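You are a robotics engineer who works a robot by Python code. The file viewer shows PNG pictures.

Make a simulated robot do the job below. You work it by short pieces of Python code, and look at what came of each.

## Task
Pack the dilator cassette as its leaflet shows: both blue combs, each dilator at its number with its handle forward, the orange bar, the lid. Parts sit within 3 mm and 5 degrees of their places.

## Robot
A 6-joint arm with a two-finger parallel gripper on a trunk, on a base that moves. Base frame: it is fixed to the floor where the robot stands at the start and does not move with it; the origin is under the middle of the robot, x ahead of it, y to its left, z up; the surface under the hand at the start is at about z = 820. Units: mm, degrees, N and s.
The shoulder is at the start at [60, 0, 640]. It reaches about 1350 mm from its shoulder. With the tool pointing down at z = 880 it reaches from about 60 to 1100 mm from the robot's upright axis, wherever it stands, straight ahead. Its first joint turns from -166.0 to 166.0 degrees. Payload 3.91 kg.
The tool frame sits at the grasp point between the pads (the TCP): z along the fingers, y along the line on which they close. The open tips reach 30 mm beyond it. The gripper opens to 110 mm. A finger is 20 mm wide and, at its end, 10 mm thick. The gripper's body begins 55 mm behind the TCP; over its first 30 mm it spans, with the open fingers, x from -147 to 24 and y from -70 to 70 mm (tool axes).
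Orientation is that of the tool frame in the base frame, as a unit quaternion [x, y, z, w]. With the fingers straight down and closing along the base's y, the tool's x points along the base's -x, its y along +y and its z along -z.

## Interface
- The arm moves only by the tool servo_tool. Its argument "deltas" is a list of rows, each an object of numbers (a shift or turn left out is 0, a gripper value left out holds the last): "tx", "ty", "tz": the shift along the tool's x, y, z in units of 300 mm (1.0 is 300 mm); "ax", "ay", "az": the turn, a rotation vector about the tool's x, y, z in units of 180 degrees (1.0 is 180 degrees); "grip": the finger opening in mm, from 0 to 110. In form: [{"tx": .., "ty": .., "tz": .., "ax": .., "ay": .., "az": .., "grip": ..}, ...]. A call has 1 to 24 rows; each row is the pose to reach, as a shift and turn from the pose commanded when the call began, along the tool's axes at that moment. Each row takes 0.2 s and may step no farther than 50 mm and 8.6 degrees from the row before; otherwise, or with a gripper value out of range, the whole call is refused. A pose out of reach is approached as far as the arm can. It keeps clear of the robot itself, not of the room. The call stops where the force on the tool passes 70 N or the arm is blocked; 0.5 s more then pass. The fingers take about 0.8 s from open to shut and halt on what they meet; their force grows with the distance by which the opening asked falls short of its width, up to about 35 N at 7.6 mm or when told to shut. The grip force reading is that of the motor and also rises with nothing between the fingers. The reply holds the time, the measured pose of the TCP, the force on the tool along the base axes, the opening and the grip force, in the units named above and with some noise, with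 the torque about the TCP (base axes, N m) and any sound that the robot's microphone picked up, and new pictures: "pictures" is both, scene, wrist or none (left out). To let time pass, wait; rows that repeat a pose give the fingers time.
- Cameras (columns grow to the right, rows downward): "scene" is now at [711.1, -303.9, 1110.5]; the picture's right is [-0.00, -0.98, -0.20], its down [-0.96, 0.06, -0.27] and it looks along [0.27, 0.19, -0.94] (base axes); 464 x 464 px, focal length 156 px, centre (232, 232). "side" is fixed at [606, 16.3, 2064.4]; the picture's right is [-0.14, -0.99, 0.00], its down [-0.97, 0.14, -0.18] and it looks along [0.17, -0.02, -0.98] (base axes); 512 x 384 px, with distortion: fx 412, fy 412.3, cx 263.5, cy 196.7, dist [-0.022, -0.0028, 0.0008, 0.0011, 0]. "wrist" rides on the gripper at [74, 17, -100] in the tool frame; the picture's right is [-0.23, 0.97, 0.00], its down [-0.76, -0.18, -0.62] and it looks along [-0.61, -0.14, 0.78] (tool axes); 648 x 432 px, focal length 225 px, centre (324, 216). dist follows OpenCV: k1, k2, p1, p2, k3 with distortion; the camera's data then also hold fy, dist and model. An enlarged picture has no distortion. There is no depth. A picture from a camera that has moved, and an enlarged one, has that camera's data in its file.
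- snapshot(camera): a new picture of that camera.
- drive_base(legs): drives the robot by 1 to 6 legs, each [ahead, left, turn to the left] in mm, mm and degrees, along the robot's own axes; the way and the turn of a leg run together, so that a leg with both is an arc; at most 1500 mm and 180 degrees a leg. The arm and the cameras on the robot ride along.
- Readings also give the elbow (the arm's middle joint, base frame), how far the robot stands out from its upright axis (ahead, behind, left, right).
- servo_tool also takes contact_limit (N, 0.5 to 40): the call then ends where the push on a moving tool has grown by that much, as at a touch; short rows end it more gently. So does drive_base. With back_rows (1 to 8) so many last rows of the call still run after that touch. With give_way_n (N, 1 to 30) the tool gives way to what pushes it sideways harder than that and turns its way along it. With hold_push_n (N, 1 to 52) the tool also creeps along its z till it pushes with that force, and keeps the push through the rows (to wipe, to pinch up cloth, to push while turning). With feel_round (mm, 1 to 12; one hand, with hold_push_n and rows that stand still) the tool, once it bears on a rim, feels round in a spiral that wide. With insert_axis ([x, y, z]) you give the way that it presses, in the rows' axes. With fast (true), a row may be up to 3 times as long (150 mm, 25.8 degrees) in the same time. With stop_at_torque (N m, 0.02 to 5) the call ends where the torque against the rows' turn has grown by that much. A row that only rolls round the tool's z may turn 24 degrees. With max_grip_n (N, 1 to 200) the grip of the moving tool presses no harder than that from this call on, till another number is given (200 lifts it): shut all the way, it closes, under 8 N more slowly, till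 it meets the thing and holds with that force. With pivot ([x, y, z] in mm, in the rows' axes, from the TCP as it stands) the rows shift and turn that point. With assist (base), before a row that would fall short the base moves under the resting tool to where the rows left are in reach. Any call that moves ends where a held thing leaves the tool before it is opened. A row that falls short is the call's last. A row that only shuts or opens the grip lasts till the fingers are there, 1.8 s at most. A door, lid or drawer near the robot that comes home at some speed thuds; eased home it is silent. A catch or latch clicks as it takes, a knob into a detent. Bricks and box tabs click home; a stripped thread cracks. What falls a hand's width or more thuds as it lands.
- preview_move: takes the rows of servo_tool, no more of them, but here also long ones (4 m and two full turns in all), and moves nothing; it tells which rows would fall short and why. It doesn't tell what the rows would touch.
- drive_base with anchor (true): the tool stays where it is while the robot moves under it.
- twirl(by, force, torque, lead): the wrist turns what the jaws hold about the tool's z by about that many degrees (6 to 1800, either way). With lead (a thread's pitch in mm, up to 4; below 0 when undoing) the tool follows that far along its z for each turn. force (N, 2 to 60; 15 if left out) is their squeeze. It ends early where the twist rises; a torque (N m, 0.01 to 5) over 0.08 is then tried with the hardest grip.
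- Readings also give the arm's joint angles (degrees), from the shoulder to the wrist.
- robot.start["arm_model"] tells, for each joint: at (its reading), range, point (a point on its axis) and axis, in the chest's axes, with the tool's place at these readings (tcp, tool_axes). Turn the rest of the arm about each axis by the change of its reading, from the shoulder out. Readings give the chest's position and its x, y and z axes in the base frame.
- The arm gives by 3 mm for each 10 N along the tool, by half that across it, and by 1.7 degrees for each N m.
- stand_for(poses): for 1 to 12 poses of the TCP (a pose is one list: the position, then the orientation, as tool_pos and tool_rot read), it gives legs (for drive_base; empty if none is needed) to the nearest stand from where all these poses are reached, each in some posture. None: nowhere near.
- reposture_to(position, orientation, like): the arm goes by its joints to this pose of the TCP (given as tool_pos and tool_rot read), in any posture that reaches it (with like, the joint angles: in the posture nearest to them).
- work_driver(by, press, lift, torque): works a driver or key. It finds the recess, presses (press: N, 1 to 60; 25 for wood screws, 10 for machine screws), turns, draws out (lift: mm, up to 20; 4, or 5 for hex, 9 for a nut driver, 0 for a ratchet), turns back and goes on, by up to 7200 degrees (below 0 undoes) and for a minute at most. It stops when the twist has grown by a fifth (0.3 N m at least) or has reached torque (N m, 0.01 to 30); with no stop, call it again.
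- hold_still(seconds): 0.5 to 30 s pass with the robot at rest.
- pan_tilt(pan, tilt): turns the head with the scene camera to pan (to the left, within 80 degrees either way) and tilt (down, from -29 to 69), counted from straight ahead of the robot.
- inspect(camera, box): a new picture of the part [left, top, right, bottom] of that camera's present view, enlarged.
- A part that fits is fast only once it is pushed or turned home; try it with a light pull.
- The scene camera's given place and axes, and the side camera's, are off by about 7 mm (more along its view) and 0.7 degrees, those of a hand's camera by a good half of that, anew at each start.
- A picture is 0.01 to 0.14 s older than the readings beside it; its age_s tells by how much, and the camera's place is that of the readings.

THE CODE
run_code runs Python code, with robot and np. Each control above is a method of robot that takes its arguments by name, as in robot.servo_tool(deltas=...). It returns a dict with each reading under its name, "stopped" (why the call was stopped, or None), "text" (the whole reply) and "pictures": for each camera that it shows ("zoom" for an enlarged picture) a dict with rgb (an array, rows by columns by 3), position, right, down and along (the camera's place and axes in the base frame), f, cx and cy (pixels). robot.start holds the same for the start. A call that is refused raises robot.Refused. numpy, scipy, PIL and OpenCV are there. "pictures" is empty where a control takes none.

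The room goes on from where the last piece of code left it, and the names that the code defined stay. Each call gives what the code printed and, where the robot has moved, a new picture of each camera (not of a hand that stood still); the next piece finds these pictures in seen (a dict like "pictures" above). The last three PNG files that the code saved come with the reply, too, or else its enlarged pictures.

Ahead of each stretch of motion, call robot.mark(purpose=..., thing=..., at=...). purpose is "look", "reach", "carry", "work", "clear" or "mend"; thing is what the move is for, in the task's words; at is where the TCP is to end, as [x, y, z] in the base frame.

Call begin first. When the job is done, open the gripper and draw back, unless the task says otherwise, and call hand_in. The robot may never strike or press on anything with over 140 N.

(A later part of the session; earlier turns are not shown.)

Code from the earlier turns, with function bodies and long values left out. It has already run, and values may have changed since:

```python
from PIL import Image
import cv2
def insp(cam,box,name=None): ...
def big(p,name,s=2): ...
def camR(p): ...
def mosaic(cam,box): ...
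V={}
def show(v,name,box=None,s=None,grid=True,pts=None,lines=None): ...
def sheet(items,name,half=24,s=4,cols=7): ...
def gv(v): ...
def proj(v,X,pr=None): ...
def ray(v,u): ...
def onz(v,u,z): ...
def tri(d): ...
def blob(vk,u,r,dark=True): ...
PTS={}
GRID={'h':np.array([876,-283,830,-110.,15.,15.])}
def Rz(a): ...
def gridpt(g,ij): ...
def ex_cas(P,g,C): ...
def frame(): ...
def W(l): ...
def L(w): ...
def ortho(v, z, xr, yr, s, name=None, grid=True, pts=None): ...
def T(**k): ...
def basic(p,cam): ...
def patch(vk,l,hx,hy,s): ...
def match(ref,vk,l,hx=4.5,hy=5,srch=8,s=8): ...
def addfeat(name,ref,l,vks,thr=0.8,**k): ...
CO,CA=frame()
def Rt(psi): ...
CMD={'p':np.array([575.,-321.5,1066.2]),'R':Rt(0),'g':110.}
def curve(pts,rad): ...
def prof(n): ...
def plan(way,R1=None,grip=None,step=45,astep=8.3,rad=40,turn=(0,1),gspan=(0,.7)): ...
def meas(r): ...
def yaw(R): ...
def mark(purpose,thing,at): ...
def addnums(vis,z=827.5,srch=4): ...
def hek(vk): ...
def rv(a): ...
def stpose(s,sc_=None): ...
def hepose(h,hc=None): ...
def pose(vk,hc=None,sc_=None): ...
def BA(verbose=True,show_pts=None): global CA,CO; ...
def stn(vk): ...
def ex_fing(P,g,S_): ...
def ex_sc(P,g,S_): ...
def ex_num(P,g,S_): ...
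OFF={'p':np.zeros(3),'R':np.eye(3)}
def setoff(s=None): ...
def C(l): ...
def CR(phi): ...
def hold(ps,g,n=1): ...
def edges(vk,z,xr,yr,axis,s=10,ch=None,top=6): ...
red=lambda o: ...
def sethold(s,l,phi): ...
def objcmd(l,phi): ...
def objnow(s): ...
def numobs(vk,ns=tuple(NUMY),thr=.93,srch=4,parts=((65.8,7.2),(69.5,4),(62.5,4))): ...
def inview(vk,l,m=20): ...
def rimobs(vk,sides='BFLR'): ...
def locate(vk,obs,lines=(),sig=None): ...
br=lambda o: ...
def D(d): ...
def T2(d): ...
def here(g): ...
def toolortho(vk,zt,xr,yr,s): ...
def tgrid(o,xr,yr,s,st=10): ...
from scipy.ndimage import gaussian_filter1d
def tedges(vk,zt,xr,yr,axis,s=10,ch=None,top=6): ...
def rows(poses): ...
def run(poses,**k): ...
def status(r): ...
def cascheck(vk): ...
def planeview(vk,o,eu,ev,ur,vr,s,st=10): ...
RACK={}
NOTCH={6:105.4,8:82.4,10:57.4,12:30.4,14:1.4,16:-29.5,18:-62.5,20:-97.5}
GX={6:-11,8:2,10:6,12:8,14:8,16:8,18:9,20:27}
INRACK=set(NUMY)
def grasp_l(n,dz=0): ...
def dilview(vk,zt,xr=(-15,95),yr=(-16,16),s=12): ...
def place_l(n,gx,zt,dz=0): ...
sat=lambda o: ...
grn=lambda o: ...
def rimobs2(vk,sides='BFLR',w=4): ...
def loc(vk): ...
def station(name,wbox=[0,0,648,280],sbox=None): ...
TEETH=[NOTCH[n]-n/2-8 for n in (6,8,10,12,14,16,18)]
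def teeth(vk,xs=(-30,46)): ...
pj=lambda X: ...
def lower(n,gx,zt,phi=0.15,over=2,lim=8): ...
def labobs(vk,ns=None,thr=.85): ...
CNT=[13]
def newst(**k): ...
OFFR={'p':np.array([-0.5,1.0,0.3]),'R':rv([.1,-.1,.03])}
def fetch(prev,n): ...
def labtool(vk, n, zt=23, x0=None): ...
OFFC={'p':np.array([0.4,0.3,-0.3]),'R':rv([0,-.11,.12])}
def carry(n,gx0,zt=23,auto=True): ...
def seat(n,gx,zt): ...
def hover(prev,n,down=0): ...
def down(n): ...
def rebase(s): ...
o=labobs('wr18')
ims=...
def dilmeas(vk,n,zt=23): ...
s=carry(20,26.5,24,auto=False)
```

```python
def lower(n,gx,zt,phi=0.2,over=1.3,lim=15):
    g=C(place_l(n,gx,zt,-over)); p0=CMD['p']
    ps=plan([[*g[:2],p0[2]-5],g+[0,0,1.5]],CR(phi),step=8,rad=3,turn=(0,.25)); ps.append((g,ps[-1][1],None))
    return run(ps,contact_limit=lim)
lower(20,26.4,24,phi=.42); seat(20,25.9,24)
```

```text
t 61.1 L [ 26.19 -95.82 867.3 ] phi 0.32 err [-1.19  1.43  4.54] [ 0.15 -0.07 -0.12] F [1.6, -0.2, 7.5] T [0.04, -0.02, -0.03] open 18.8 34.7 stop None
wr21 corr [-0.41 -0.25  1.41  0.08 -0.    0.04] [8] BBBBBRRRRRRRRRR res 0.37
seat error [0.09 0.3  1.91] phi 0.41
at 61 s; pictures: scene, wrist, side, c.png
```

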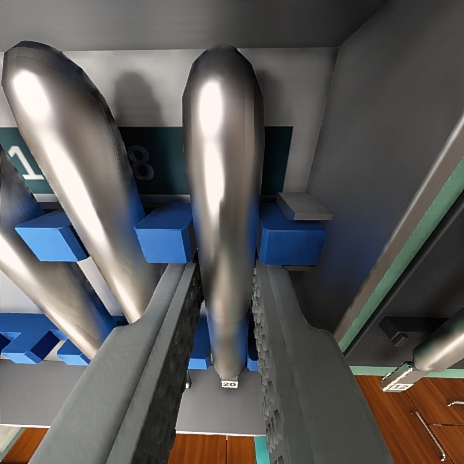

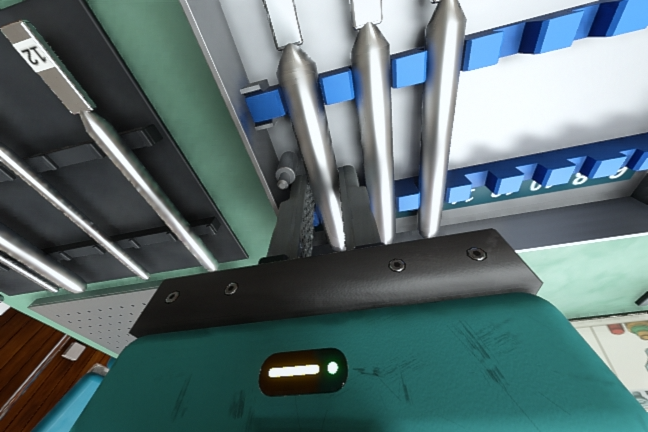

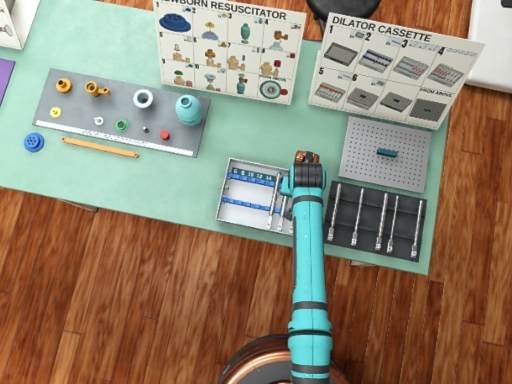

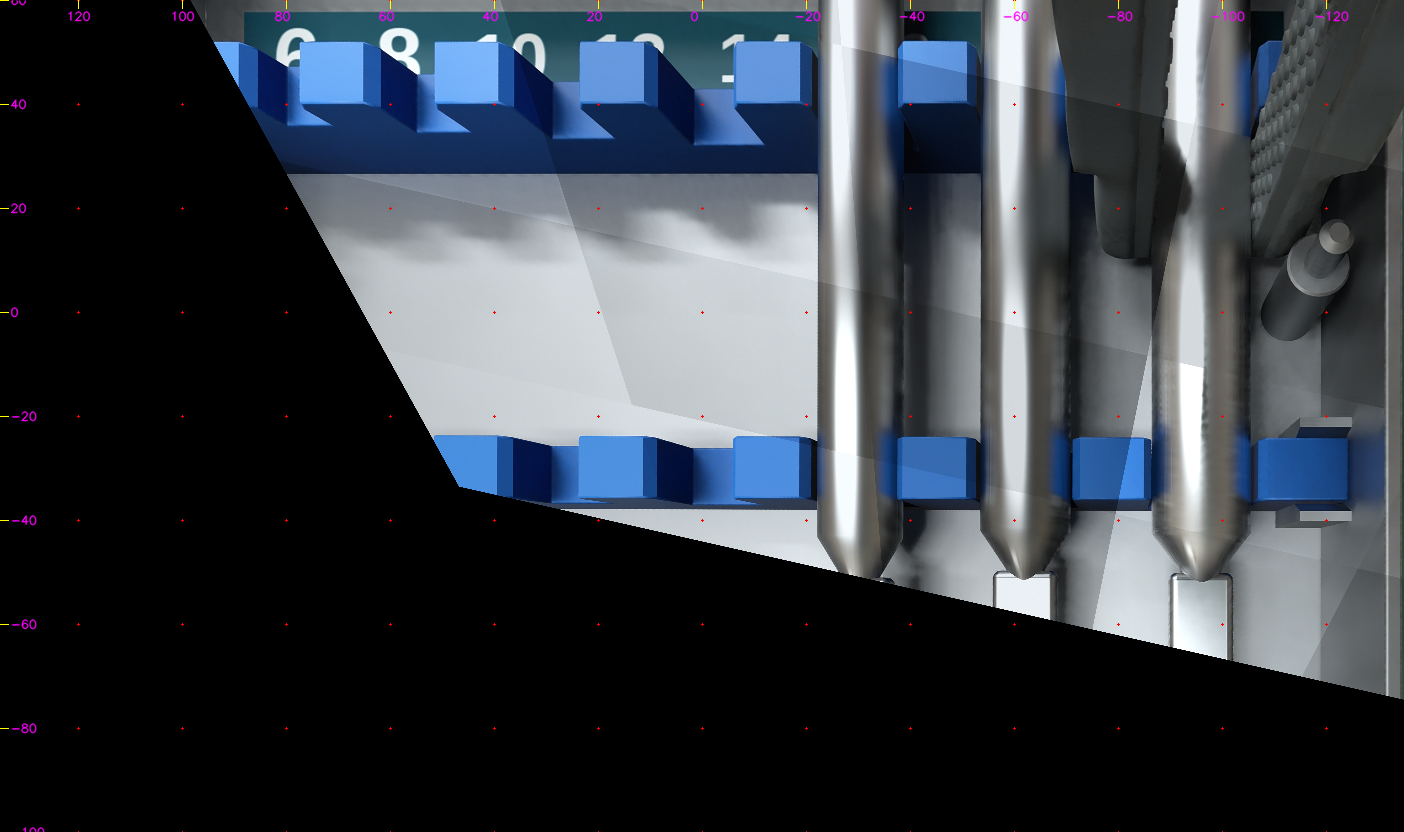

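```python
s,o=hover(20,14); assert len(o)>0
s=down(14); labtool('wr'+s,14)
V['sd23']=mosaic('side',[210,150,320,240]); _=ortho('sd23',844,(-100,100),(-135,135),5,'b.png')
```

```text
t 62.1 L [ 26.29 -96.1  866.9 ] phi 0.32 err [-1.19  1.13  4.14] [ 0.15 -0.07 -0.12] F [-0.5, -0.3, -0.9] T [-0.01, 0.02, 0.0] open 23.8 0.0 stop None
    ['mean force: [0.34, 0.21, -0.28]']
t 64.8 L [  11.02 -359.8   897.1 ] phi -0.15 err [-0.57  0.25 -0.02] [ 0.04 -0.17 -0.12] F [0.1, -0.1, -0.5] T [0.0, 0.04, -0.02] open 23.8 0.1 stop None
wr22 corr [ 0.21 -0.43  0.74 -0.01  0.01 -0.06] [6, 10, 14]  res 0.16
true L [  10.96 -359.29  896.79] phi -0.08 off [-0.46  0.76 -0.33] [ 0.09 -0.17 -0.04]
t 65.7 L [   9.29 -357.02  865.8 ] phi -0.15 err [-0.95  2.08  0.47] [-0.01 -0.04 -0.3 ] F [0.1, -0.5, 0.8] T [0.02, -0.02, 0.04] open 23.8 0.0 stop None
 handle y [(-6.53, 22.9), (-5.7, -4.9), (4.5, 21.0), (5.37, -22.3), (5.85, -13.6), (6.35, 3.6)]
 label x [(57.62, 26.9), (77.61, 16.5), (81.65, 12.4), (85.16, -22.3), (85.95, 23.0)]
 label match 0.99 centre at tool x 7.05, label y -0.85
at 66 s; pictures: scene, wrist, side, a.png, b.png
```

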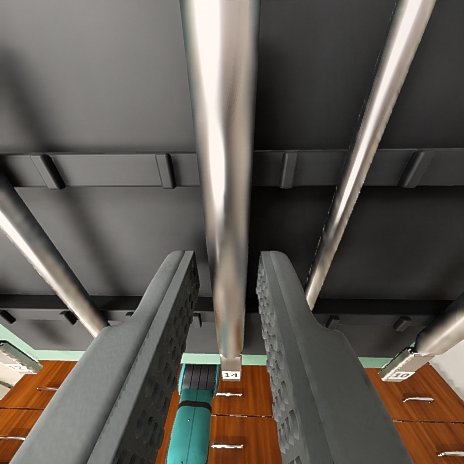

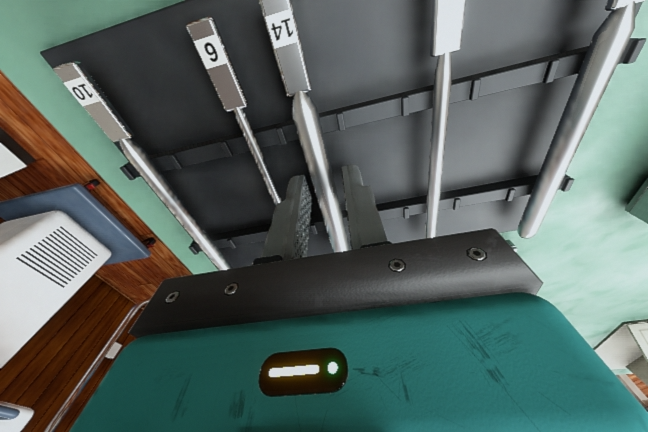

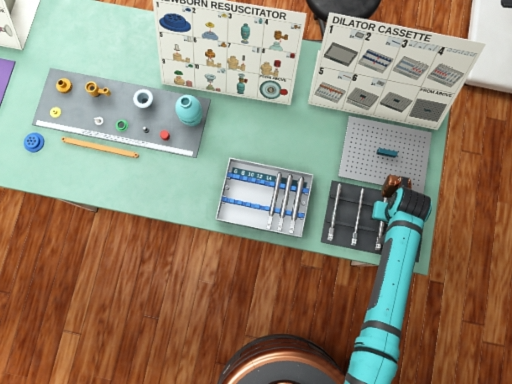

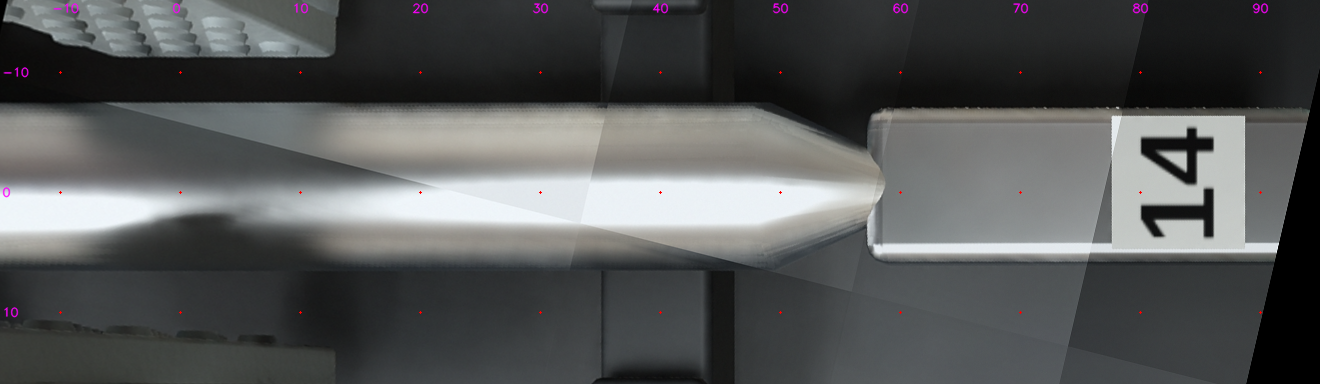

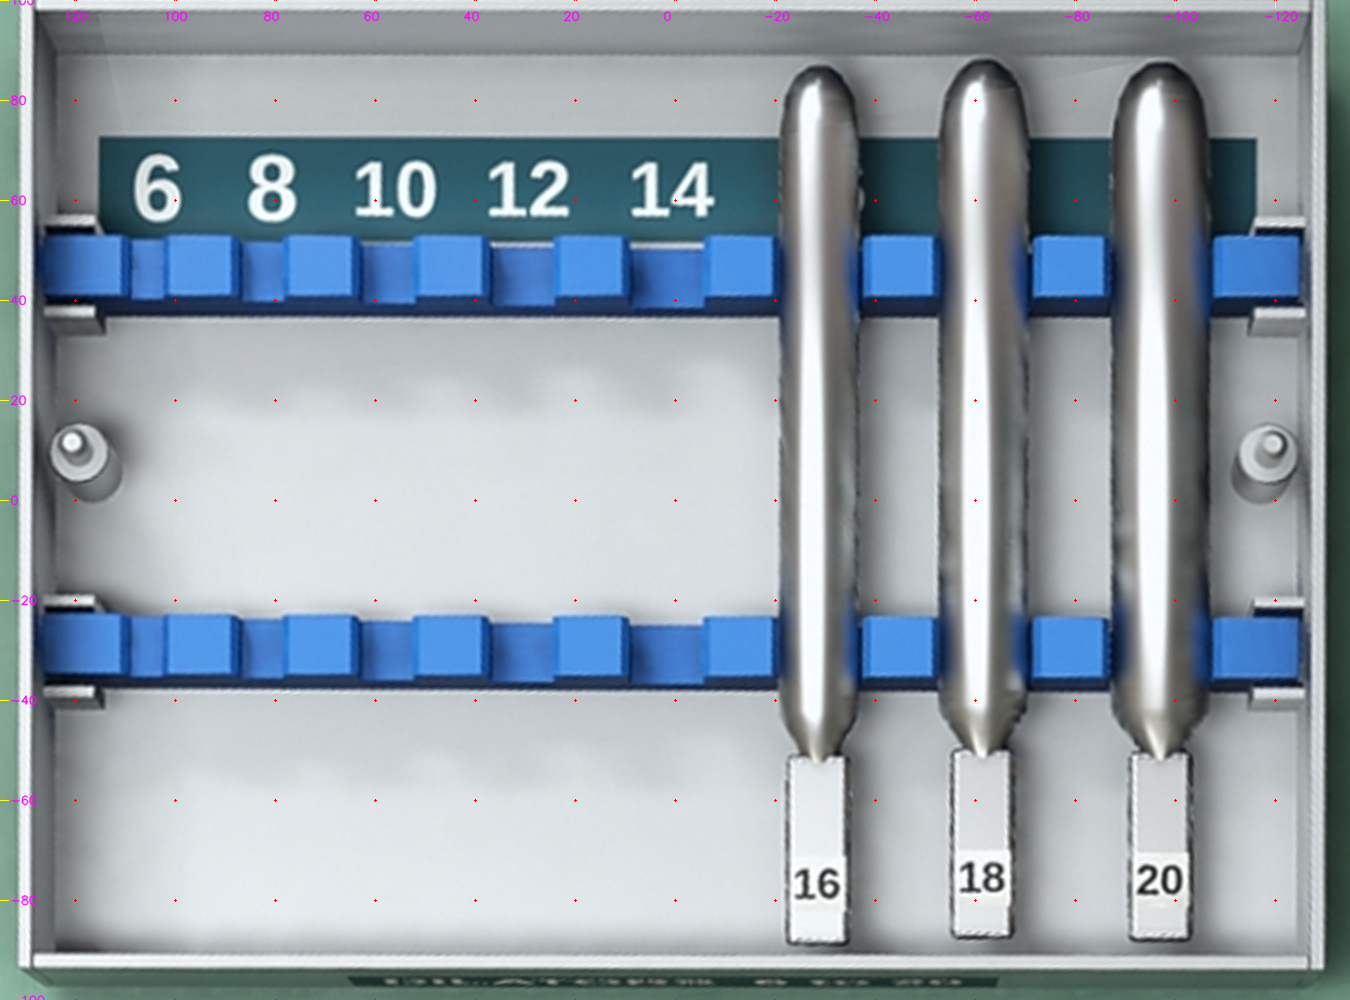

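```python
def carry(n,gx0,zt=23.5,auto=True,dy=0):
    r=run(hold(hold(plan([CMD['p']+D([0,dy,0])]),None),0) if dy else here(0)); assert abs(r['opening']-n+.9)<1
    INRACK.discard(n); OFF.update(OFFC)
    mark('carry','dilator %d'%n,W(place_l(n,gx0,zt)))
    g=C(place_l(n,gx0,zt,max(n+6,16)))
    r=run(plan([[*CMD['p'][:2],920],[*g[:2],920],g],CR(.2),step=42,rad=26 if n>8 else 20,turn=(.15,.9))); assert not r['stopped']
    s=newst(wbox=[20,0,648,276]); loc('wr'+s); setoff(s); OFFC.update(OFF); dilmeas('wr'+s,n,zt)
    Image.fromarray(dilview('wr'+s,zt)).save('a.png')
    _=ortho('wr'+s,849,(-45,60),(-135,135),5.2,'b.png',pts=[(x+a,t+.35+b) for t in TEETH for x in (-29.8,46) for a in (-6,6) for b in (-6.15,6.15)])
    gx,m=labtool('wr'+s,n,zt)
    if not auto: return s
    if m<.75: gx=gx0
    assert abs(gx-gx0)<1.5 and np.abs(L(stpose(s)[0])[:2]-[gx,NOTCH[n]]).max()<3.5
    lower(n,gx,zt); seat(n,gx,zt)
OFFC={'p':np.array([-0.5,0.,0.]),'R':rv([.05,-.07,.05])}
carry(14,7.1,dy=-.5)
```

```text
t 66.5 L [   9.41 -357.93  864.  ] phi 0.32 err [-0.98  1.65 -1.33] [ 0.22 -0.08  0.17] F [-0.4, -0.9, 0.3] T [0.01, -0.03, 0.0] open 13.0 34.7 stop None
    ['mean force: [0.19, 0.54, 0.29]']
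t 69.5 L [  4.42   2.89 886.3 ] phi 0.32 err [-2.64  1.97 -1.2 ] [0.07 0.04 0.17] F [-0.4, -0.4, -1.1] T [-0.02, 0.0, 0.05] open 13.0 35.1 stop None
wr24 corr [-1.33 -0.59 -0.29 -0.01  0.04  0.21] [] FFFFLLLLLLLLLLLLLLRRRRRRRRRRRRRRR res 0.21
true L [  4.71   1.32 886.61] phi 0.47 off [-2.9   0.39 -0.89] [0.05 0.03 0.32]
 handle y [(-6.06, -9.7), (-4.76, 11.7), (5.24, 25.2), (5.93, -31.4), (6.78, 15.5)]
 label x [(58.06, -12.4), (80.18, -13.4), (81.56, 11.8), (85.24, -24.7), (86.06, 32.1)]
 label match 0.92 centre at tool x 7.18, label y -0.10
t 71.4 L [  7.5    0.79 868.1 ] phi -0.27 err [-2.91 -0.62  1.01] [-0.14 -0.4  -0.15] F [2.7, 2.2, 1.7] T [0.15, 0.08, -0.08] open 13.0 35.5 stop None
wr25 corr [ 0.21  0.75  0.7  -0.02 -0.14  0.01] [] FFFLLLLLLLLLLLLLRRRRRRRRRRR res 0.22
seat error [0.11 0.3  0.35] phi -0.02
at 71 s; pictures: scene, wrist, side, a.png, b.png, c.png
```

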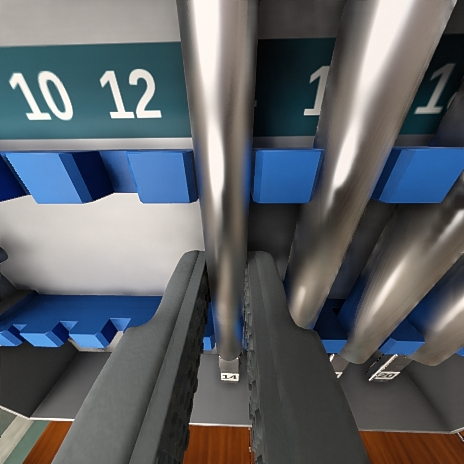

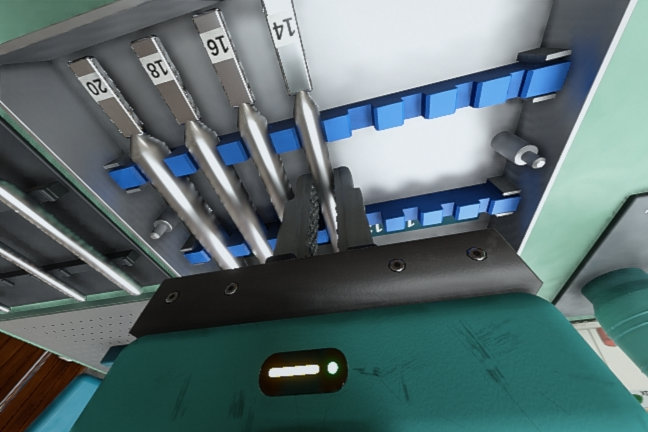

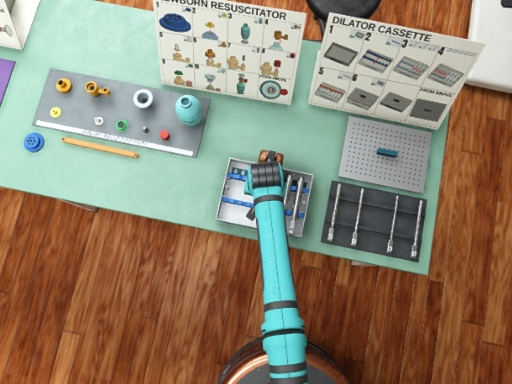

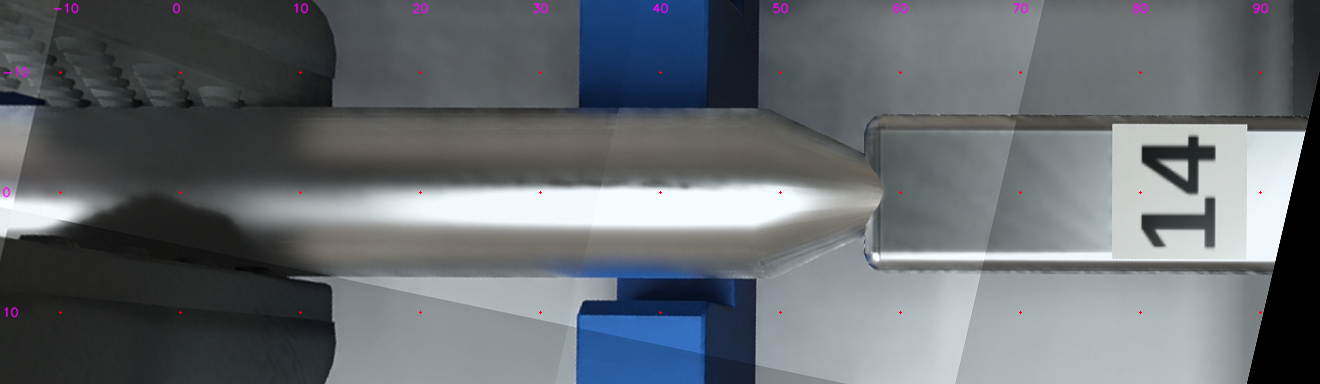

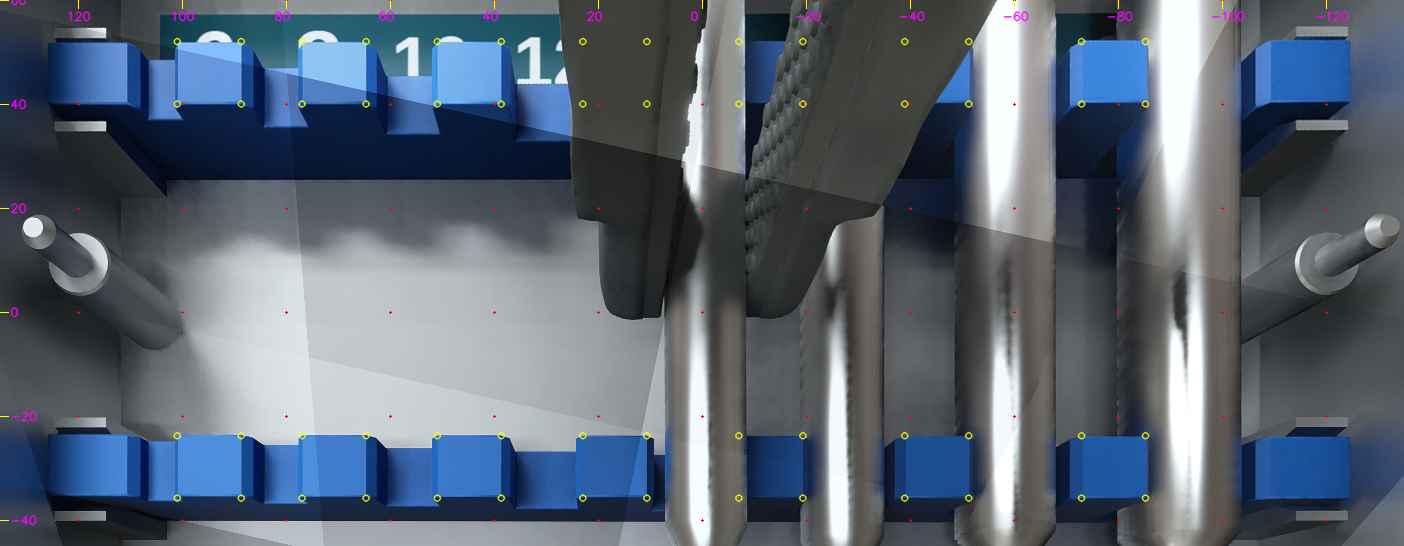

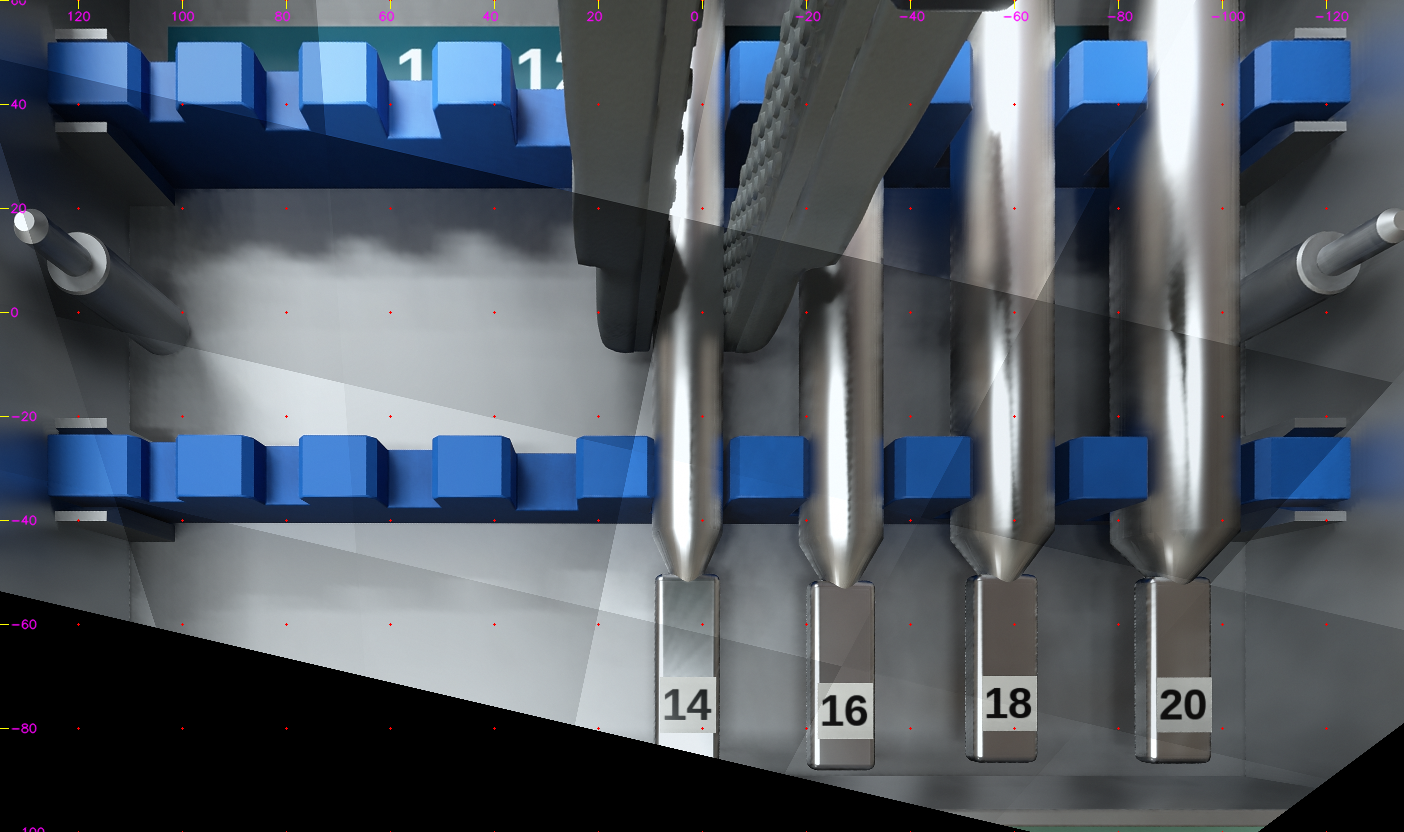

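```python
LREF={16:'wr10',18:'sc0',20:'sc0',14:'sc0',6:'sc0',10:'sc0',8:'wr10',12:'sc1'}
def labfit(vk,n):
    ref=LREF[n]; l0=L(PTS['lab%d'%n]); l=np.array([l0[0]-RACK[n]['x'],NOTCH[n]+l0[1]-RACK[n]['y']+(1.75 if n==20 else 0),851-n/2+2.3])
    if not inview(vk,l,50): return None
    u,m,d=None,0,None; s=12
    a=cv2.GaussianBlur(patch(ref,l0,4.2,4.8,s),(0,0),2); b=cv2.GaussianBlur(patch(vk,l,8.2,8.8,s),(0,0),2)
    if n in (16,12): l0=l0-[0,l0[1]-RACK[n]['y'],0]; l[1]=NOTCH[n]
    l0=np.array([RACK[n]['x']-76.1,RACK[n]['y']-(1.85 if n==20 else 0),l0[2]]); l[:2]=[-76.1,NOTCH[n]]
    a=cv2.GaussianBlur(patch(ref,l0,4.5,5,s),(0,0),2); b=cv2.GaussianBlur(patch(vk,l,8.5,9,s),(0,0),2)
    mm=cv2.matchTemplate(b,a,cv2.TM_CCOEFF_NORMED); _,mx,_,(j,i)=cv2.minMaxLoc(mm)
    Wm=np.float32([[1,0,j],[0,1,i]])
    try: cc,Wm=cv2.findTransformECC(a,b,Wm,cv2.MOTION_AFFINE,(3,200,1e-7),None,1)
    except Exception as e: return None
    c=Wm@[5*s-.5,4.5*s-.5,1]; d=np.array([8.5-(c[1]+.5)/s,9-(c[0]+.5)/s]); cam=L(pose(vk)[0]); ty=(l[1]-cam[1])/(cam[2]-l[2])
    print(vk,n,'cc %.3f'%cc,'dx,dy',d,'sx %.3f sy %.3f tan %.2f roll %.1f'%(Wm[1,1],Wm[0,0],ty,np.degrees((Wm[0,0]/Wm[1,1]-1)/ty)))
for n in (16,18,20):
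    for vk in ('wr24','wr25','sd23'): labfit(vk,n)
for n in (12,10,8,6): RACK[n]['y0']=RACK[n]['y']
s,o=hover(14,12); assert len(o)>0
s=down(12); labtool('wr'+s,12)
```

```text
wr24 16 cc 0.990 dx,dy [-0.95  0.23] sx 1.006 sy 1.002 tan -0.32 roll 0.7
wr25 16 cc 0.996 dx,dy [-1.02  0.12] sx 1.007 sy 1.007 tan -0.38 roll 0.0
sd23 16 cc 0.984 dx,dy [-1.05  0.49] sx 1.005 sy 1.008 tan -0.00 roll -70.6
wr24 18 cc 0.990 dx,dy [ 0.63 -0.54] sx 1.010 sy 0.998 tan -0.54 roll 1.3
wr25 18 cc 0.996 dx,dy [ 0.58 -0.66] sx 1.011 sy 0.999 tan -0.63 roll 1.1
sd23 18 cc 0.977 dx,dy [ 0.52 -0.14] sx 1.005 sy 0.991 tan -0.03 roll 27.2
wr24 20 cc 0.992 dx,dy [ 0.16 -1.13] sx 1.011 sy 1.002 tan -0.77 roll 0.7
wr25 20 cc 0.991 dx,dy [ 0.11 -1.24] sx 1.012 sy 1.001 tan -0.90 roll 0.7
sd23 20 cc 0.976 dx,dy [-0.01 -0.56] sx 1.000 sy 0.991 tan -0.06 roll 9.3
t 72.5 L [  7.21   1.01 868.  ] phi -0.27 err [-3.11 -0.32  0.91] [-0.14 -0.4  -0.15] F [0.0, 0.3, 0.5] T [0.0, -0.01, -0.01] open 17.9 0.1 stop None
    ['mean force: [0.21, 0.3, -0.41]']
t 74.9 L [   8.57 -216.57  892.3 ] phi 0.32 err [-2.85 -1.12 -2.03] [-0.05 -0.27  0.17] F [-0.2, -0.4, -0.8] T [-0.01, 0.02, 0.0] open 21.0 0.1 stop None
wr26 corr [-0.95 -0.03 -0.68  0.01 -0.01  0.08] [8, 12]  res 0.19
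true L [   8.5  -215.64  892.47] phi 0.29 off [-2.61 -0.21 -1.87] [ 0.03 -0.23  0.15]
t 75.8 L [  11.93 -213.78  864.5 ] phi -0.15 err [-0.9  -0.59 -1.37] [-0.11 -0.32 -0.11] F [-0.4, 0.0, -0.4] T [-0.02, 0.01, 0.0] open 21.0 0.0 stop None
 handle y [(-6.84, 23.7), (-6.04, -5.2), (-5.66, 3.7), (4.11, 19.5), (5.0, -23.2), (5.54, -7.7)]
 label x [(59.25, 15.5), (79.19, 10.4), (83.31, 10.5), (86.69, -15.0), (87.47, 15.5)]
 label match 0.98 centre at tool x 8.80, label y -0.87
at 76 s; pictures: scene, wrist, side, a.png
```

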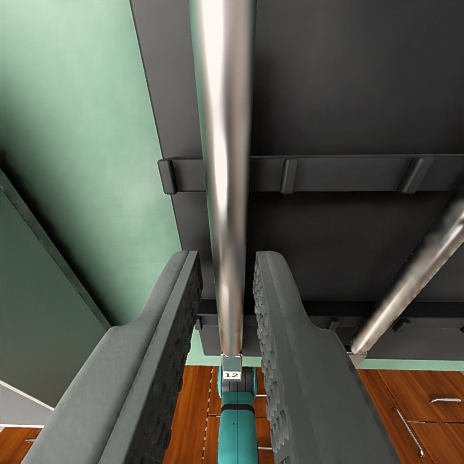

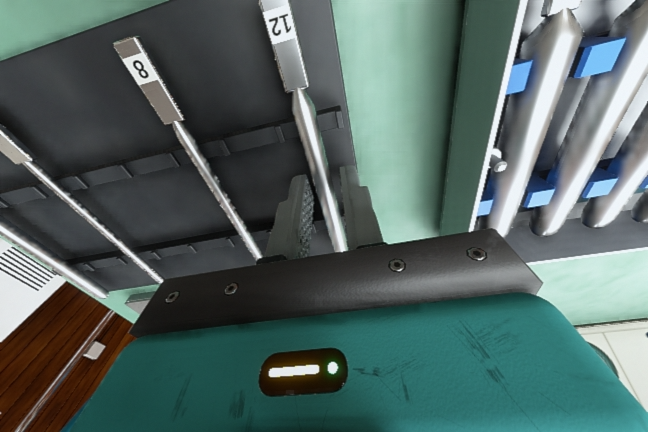

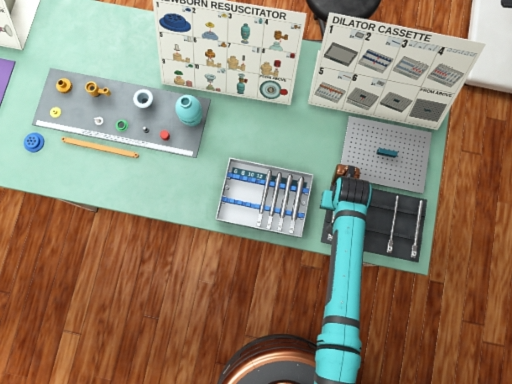

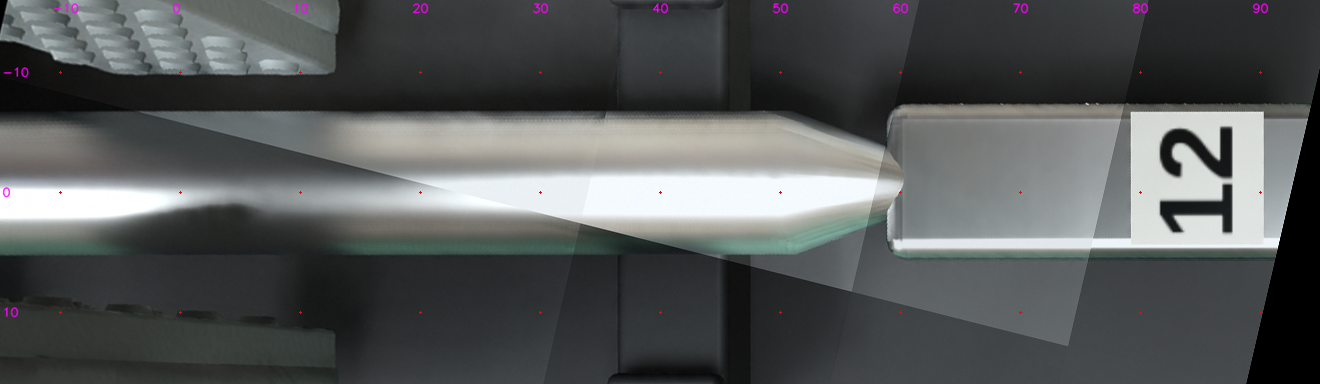

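```python
carry(12,8.8,zt=23.5,dy=-.7)
for n in (14,): labfit('wr%d'%CNT[0],n)
```

```text
t 76.6 L [  11.53 -214.14  864.8 ] phi -0.15 err [-1.17 -0.13 -1.07] [-0.11 -0.32 -0.11] F [0.3, -0.5, 0.1] T [0.0, -0.03, -0.01] open 11.0 35.5 stop None
    ['mean force: [0.17, -0.1, -0.21]']
t 79.7 L [ 10.36  30.99 888.4 ] phi -0.15 err [-1.34  0.09  1.01] [-0.06  0.05 -0.03] F [-0.5, -0.5, -1.0] T [-0.03, -0.02, 0.02] open 10.9 34.6 stop None
wr28 corr [ 0.02  0.31  1.19 -0.02 -0.05 -0.04] [] FFFLLLLLLLLLLLLLRRRRRRRRRRRR res 0.2
true L [  9.5   31.17 888.64] phi -0.01 off [-2.1   0.56  1.25] [-0.02 -0.01  0.11]
 handle y [(-5.97, -7.1), (-4.72, 10.3), (5.13, 24.9), (5.82, -30.9), (6.64, 14.4)]
 label x [(59.85, -9.0), (81.93, -11.5), (83.17, 11.6), (86.77, -25.9), (87.59, 29.4)]
 label match 0.90 centre at tool x 8.80, label y 0.00
t 81.0 L [  9.95  31.27 870.3 ] phi -0.15 err [-0.85  0.66  4.35] [-0.15 -0.1  -0.25] F [2.4, 1.4, 7.0] T [0.06, 0.05, -0.04] open 10.9 35.5 stop None
wr29 corr [ 0.04  0.68  0.49  0.01  0.   -0.01] [] FFLLLLLLLLLLL res 0.07
seat error [0.39 0.91 0.74] phi 0.01
wr29 14 cc 0.991 dx,dy [-0.07  0.79] sx 1.011 sy 0.996 tan -0.37 roll 2.3
at 81 s; pictures: scene, wrist, side, a.png, b.png, c.png
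```

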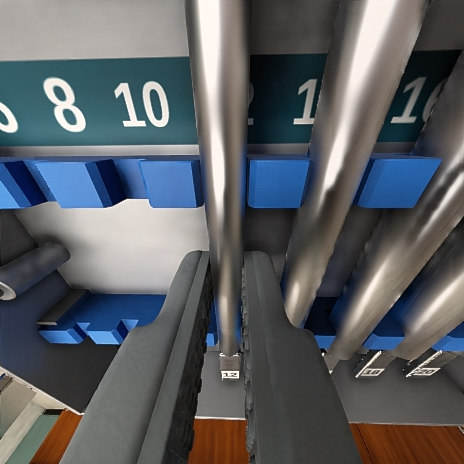

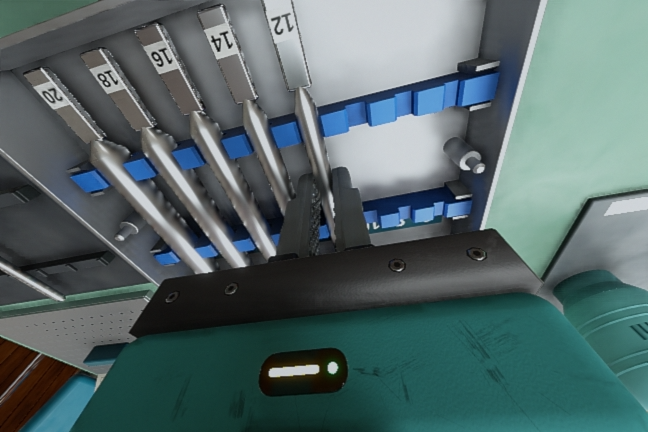

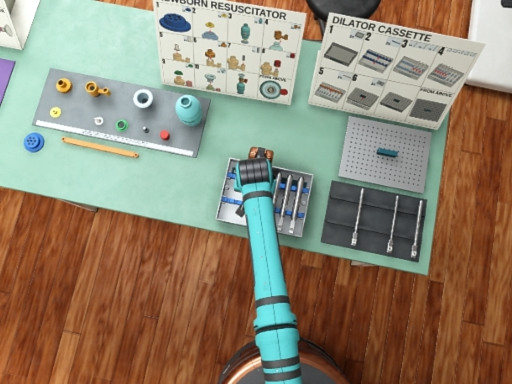

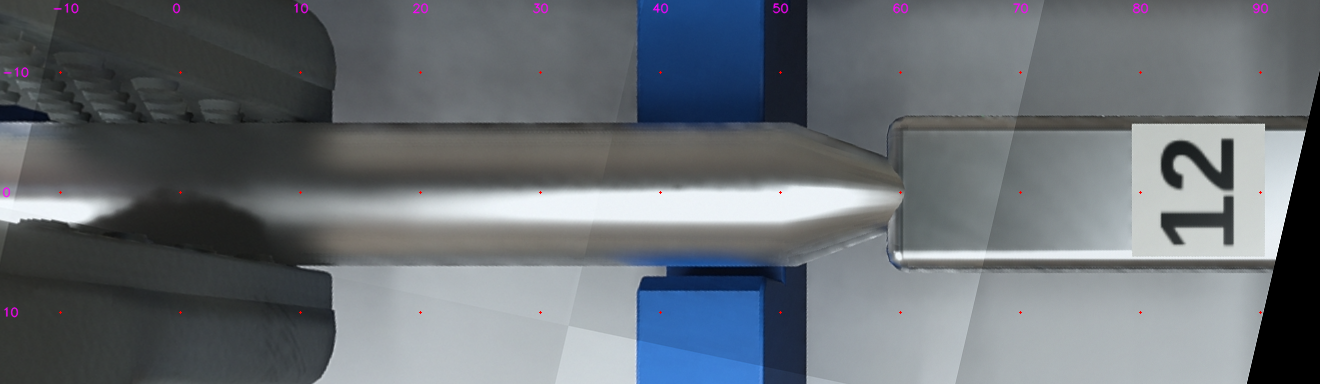

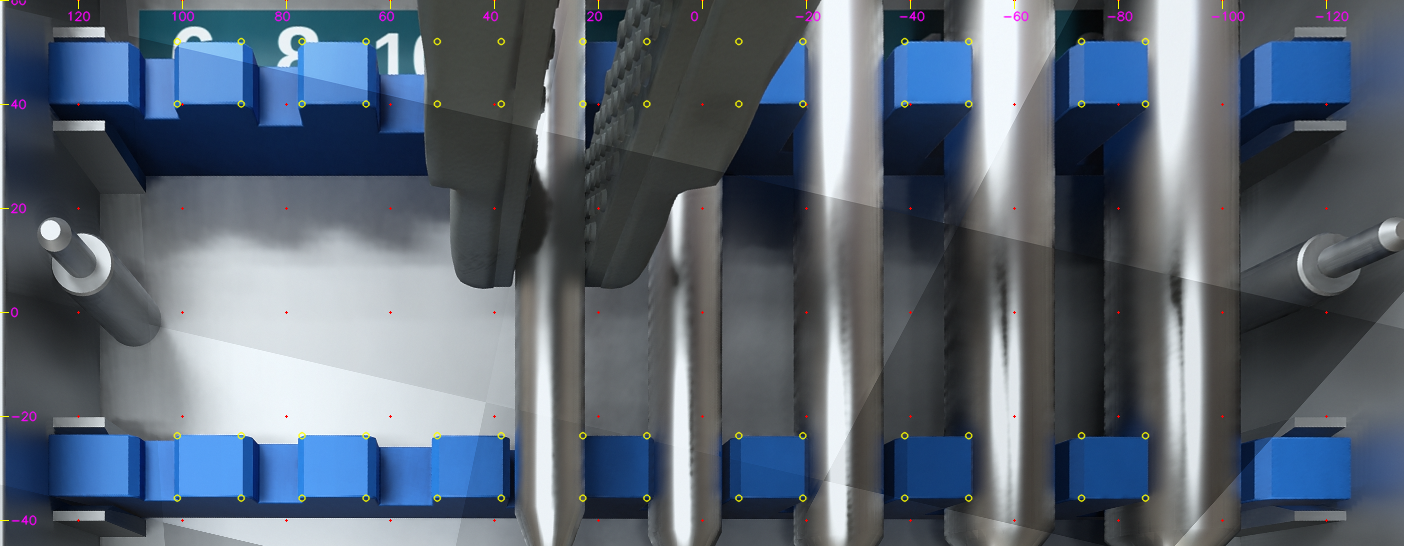

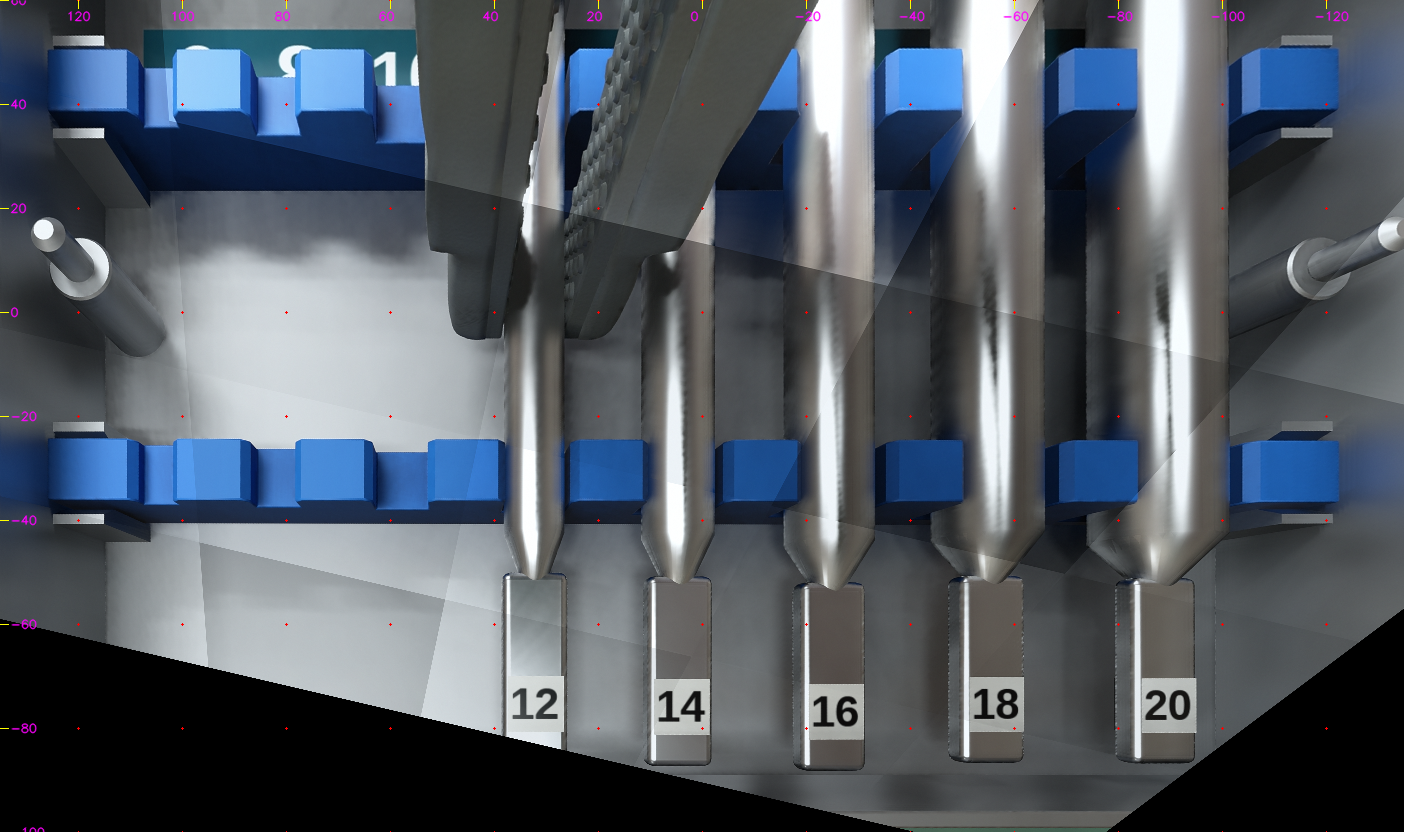

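```python
LM={}
for n in (16,18,20):
    l=np.array([-76,NOTCH[n],851-n/2+3.3]); d={'wr25':proj('wr25',W(l))}
    for vk in ('wr24','wr28','sd23'):
        u,m,_=match('wr25',vk,l,srch=4)
        if m>.9: d[vk]=u if vk!='sd23' else proj(vk,onz(vk,u,l[2])-D([0,.4,0]))
    X,e=tri(d); LM[n]=X; print(n,L(X),e,'label over centre',X[2]-851+n/2)
def lmobs(vk):
    o=[]
    for n,X in LM.items():
        if inview(vk,L(X),40):
            u,m,d=match('wr25',vk,L(X),srch=6)
            if m>.85: o.append((X,u,'L%d'%n))
    return o
def loc(vk):
    for _ in range(2): locate(vk,numobs(vk)+lmobs(vk),rimobs2(vk))
loc('wr29'); print(L(stpose('29')[0])-place_l(12,8.8,23.5))
for n in (10,8,6): RACK[n]['z']-=1; RACK[n]['y']-=.25
def down(n,gain=.8):
    g=C(grasp_l(n)); d=Rz(CA).T@(g-CMD['p']); d[1]*=gain
    r=run(plan([CMD['p']+D(d)],CR(RACK[n]['phi']+.15),step=18))
    s=newst(wbox=[215,0,425,210]); dilmeas('wr'+s,n,23)
    Image.fromarray(dilview('wr'+s,23)).save('a.png'); return s
OFFR={'p':np.array([-1.,.7,-.8]),'R':rv([.05,-.2,.03])}
s,o=hover(12,10); assert len(o)>0
s=down(10); labtool('wr'+s,10,22)
```

```text
16 [-76.05 -29.46 845.77] [0.1  0.2  0.23 0.11] label over centre 2.770547386840917
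18 [-76.05 -62.65 844.55] [0.02 0.12 0.12 0.08] label over centre 2.5501974823422415
20 [-76.07 -97.79 843.59] [0.03 0.09 0.09 0.14] label over centre 2.590297375147429
wr29 corr [ 0.21  0.15  1.39 -0.14  0.05 -0.02] ['L16', 'L18', 'L20'] FFLLLLLLLLLLL res 0.83
wr29 corr [ 0.22  0.13  1.41 -0.14  0.04 -0.03] ['L16', 'L18', 'L20'] FFLLLLLLLLLLLL res 0.85
[0.74 0.45 1.66]
t 82.4 L [ 11.13  32.11 869.8 ] phi -0.15 err [0.55 1.06 3.85] [-0.25  0.03 -0.25] F [0.3, -0.6, -0.3] T [-0.01, 0.0, -0.03] open 15.9 0.0 stop None
    ['mean force: [0.0, -0.22, -0.52]']
t 86.1 L [   7.85 -468.95  891.  ] phi -0.04 err [-2.1  -1.35 -1.8 ] [ 0.18 -0.11 -0.11] F [-0.4, 0.7, -0.2] T [0.02, -0.03, 0.01] open 18.7 0.1 stop None
wr30 corr [-1.21  0.08  0.06  0.    0.01  0.  ] [10]  res 0.02
true L [   6.86 -468.13  891.56] phi 0.03 off [-2.76 -0.25 -1.24] [ 0.12 -0.15 -0.04]
t 87.4 L [  10.76 -467.28  861.8 ] phi 0.43 err [-0.46 -1.42 -1.44] [ 0.06 -0.48  0.24] F [0.3, 0.1, 0.2] T [-0.04, 0.0, -0.02] open 18.7 0.0 stop None
 handle y [(-4.57, 25.4), (-3.66, -6.7), (6.78, 28.0), (7.58, -26.3)]
 label x [(58.5, -9.8), (78.26, 30.7), (80.71, -32.8), (85.96, -21.5), (86.75, 53.6)]
 label match 0.99 centre at tool x 7.69, label y 0.88
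at 87 s; pictures: scene, wrist, side, a.png
```

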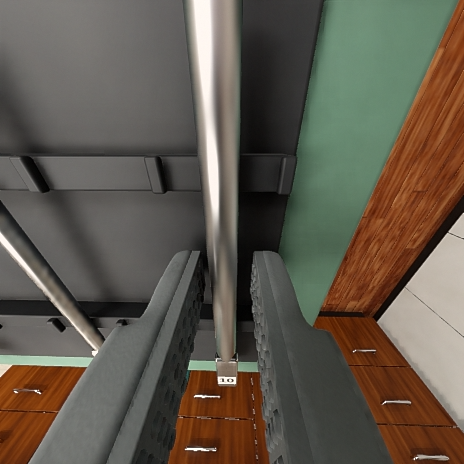

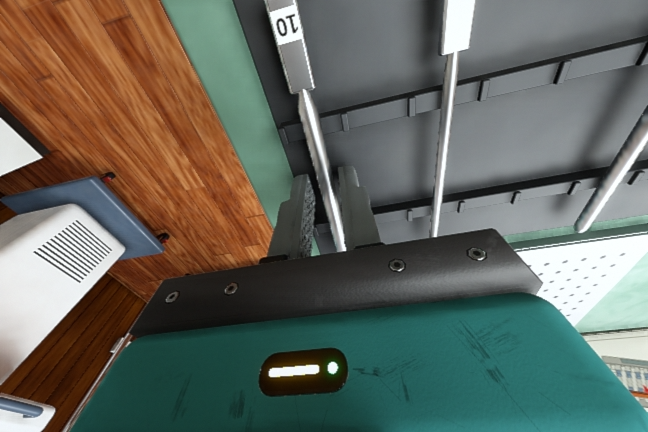

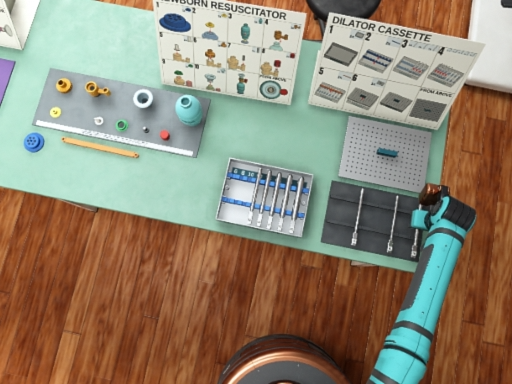

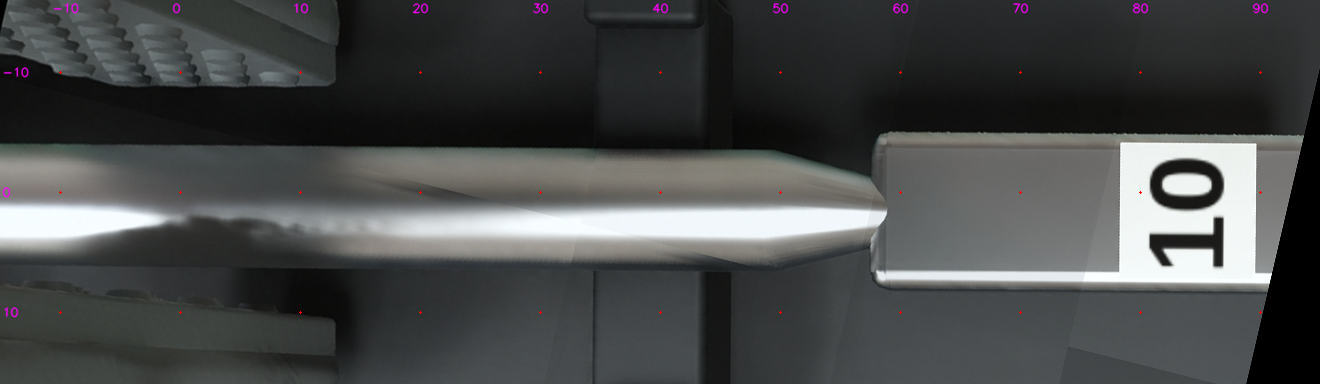

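```python
def shaft(vk,n,zt=23,xr=(14,30)):
    o=toolortho(vk,zt,xr,(-n/2-3,n/2+3+1e-6),20).astype(float).mean(2).mean(1); ys=-n/2-3+(np.arange(len(o))+.5)/20
    g=gaussian_filter1d(np.log(o+15),2,order=1); k=int(round(n*1.009*20)); f=g[:-k]-g[k:]; i=np.argmax(f); return round(float(ys[i]+k/40),2)
print([shaft(v,n) for v,n in (('wr31',10),('wr27',12),('wr23',14),('wr15',18),('wr11',16))])
def centre(n,dy):
    r=run(plan([CMD['p']+D([0,dy,0])])); s=newst(wbox=[215,0,425,210]); e=shaft('wr'+s,n); print('shaft y',e)
    Image.fromarray(dilview('wr'+s,23)).save('a.png'); return e
e=centre(10,1.0)
assert abs(e-.1)<.45
carry(10,7.7,zt=23.3)
for n in (14,12): labfit('wr%d'%CNT[0],n)
```

```text
[1.33, -0.73, -0.35, -0.3, -0.3]
t 87.9 L [  10.85 -465.13  861.8 ] phi 0.43 err [ 0.01 -0.36 -1.44] [-0.05 -0.47  0.24] F [0.4, -0.3, -0.3] T [0.01, -0.01, 0.04] open 18.7 0.1 stop None
shaft y -0.53
Traceback (most recent call last):
  File "code59", line 10, in <module>
    assert abs(e-.1)<.45
           ^^^^^^^^^^^^^
AssertionError
at 88 s; pictures: scene, wrist, side, a.png
```

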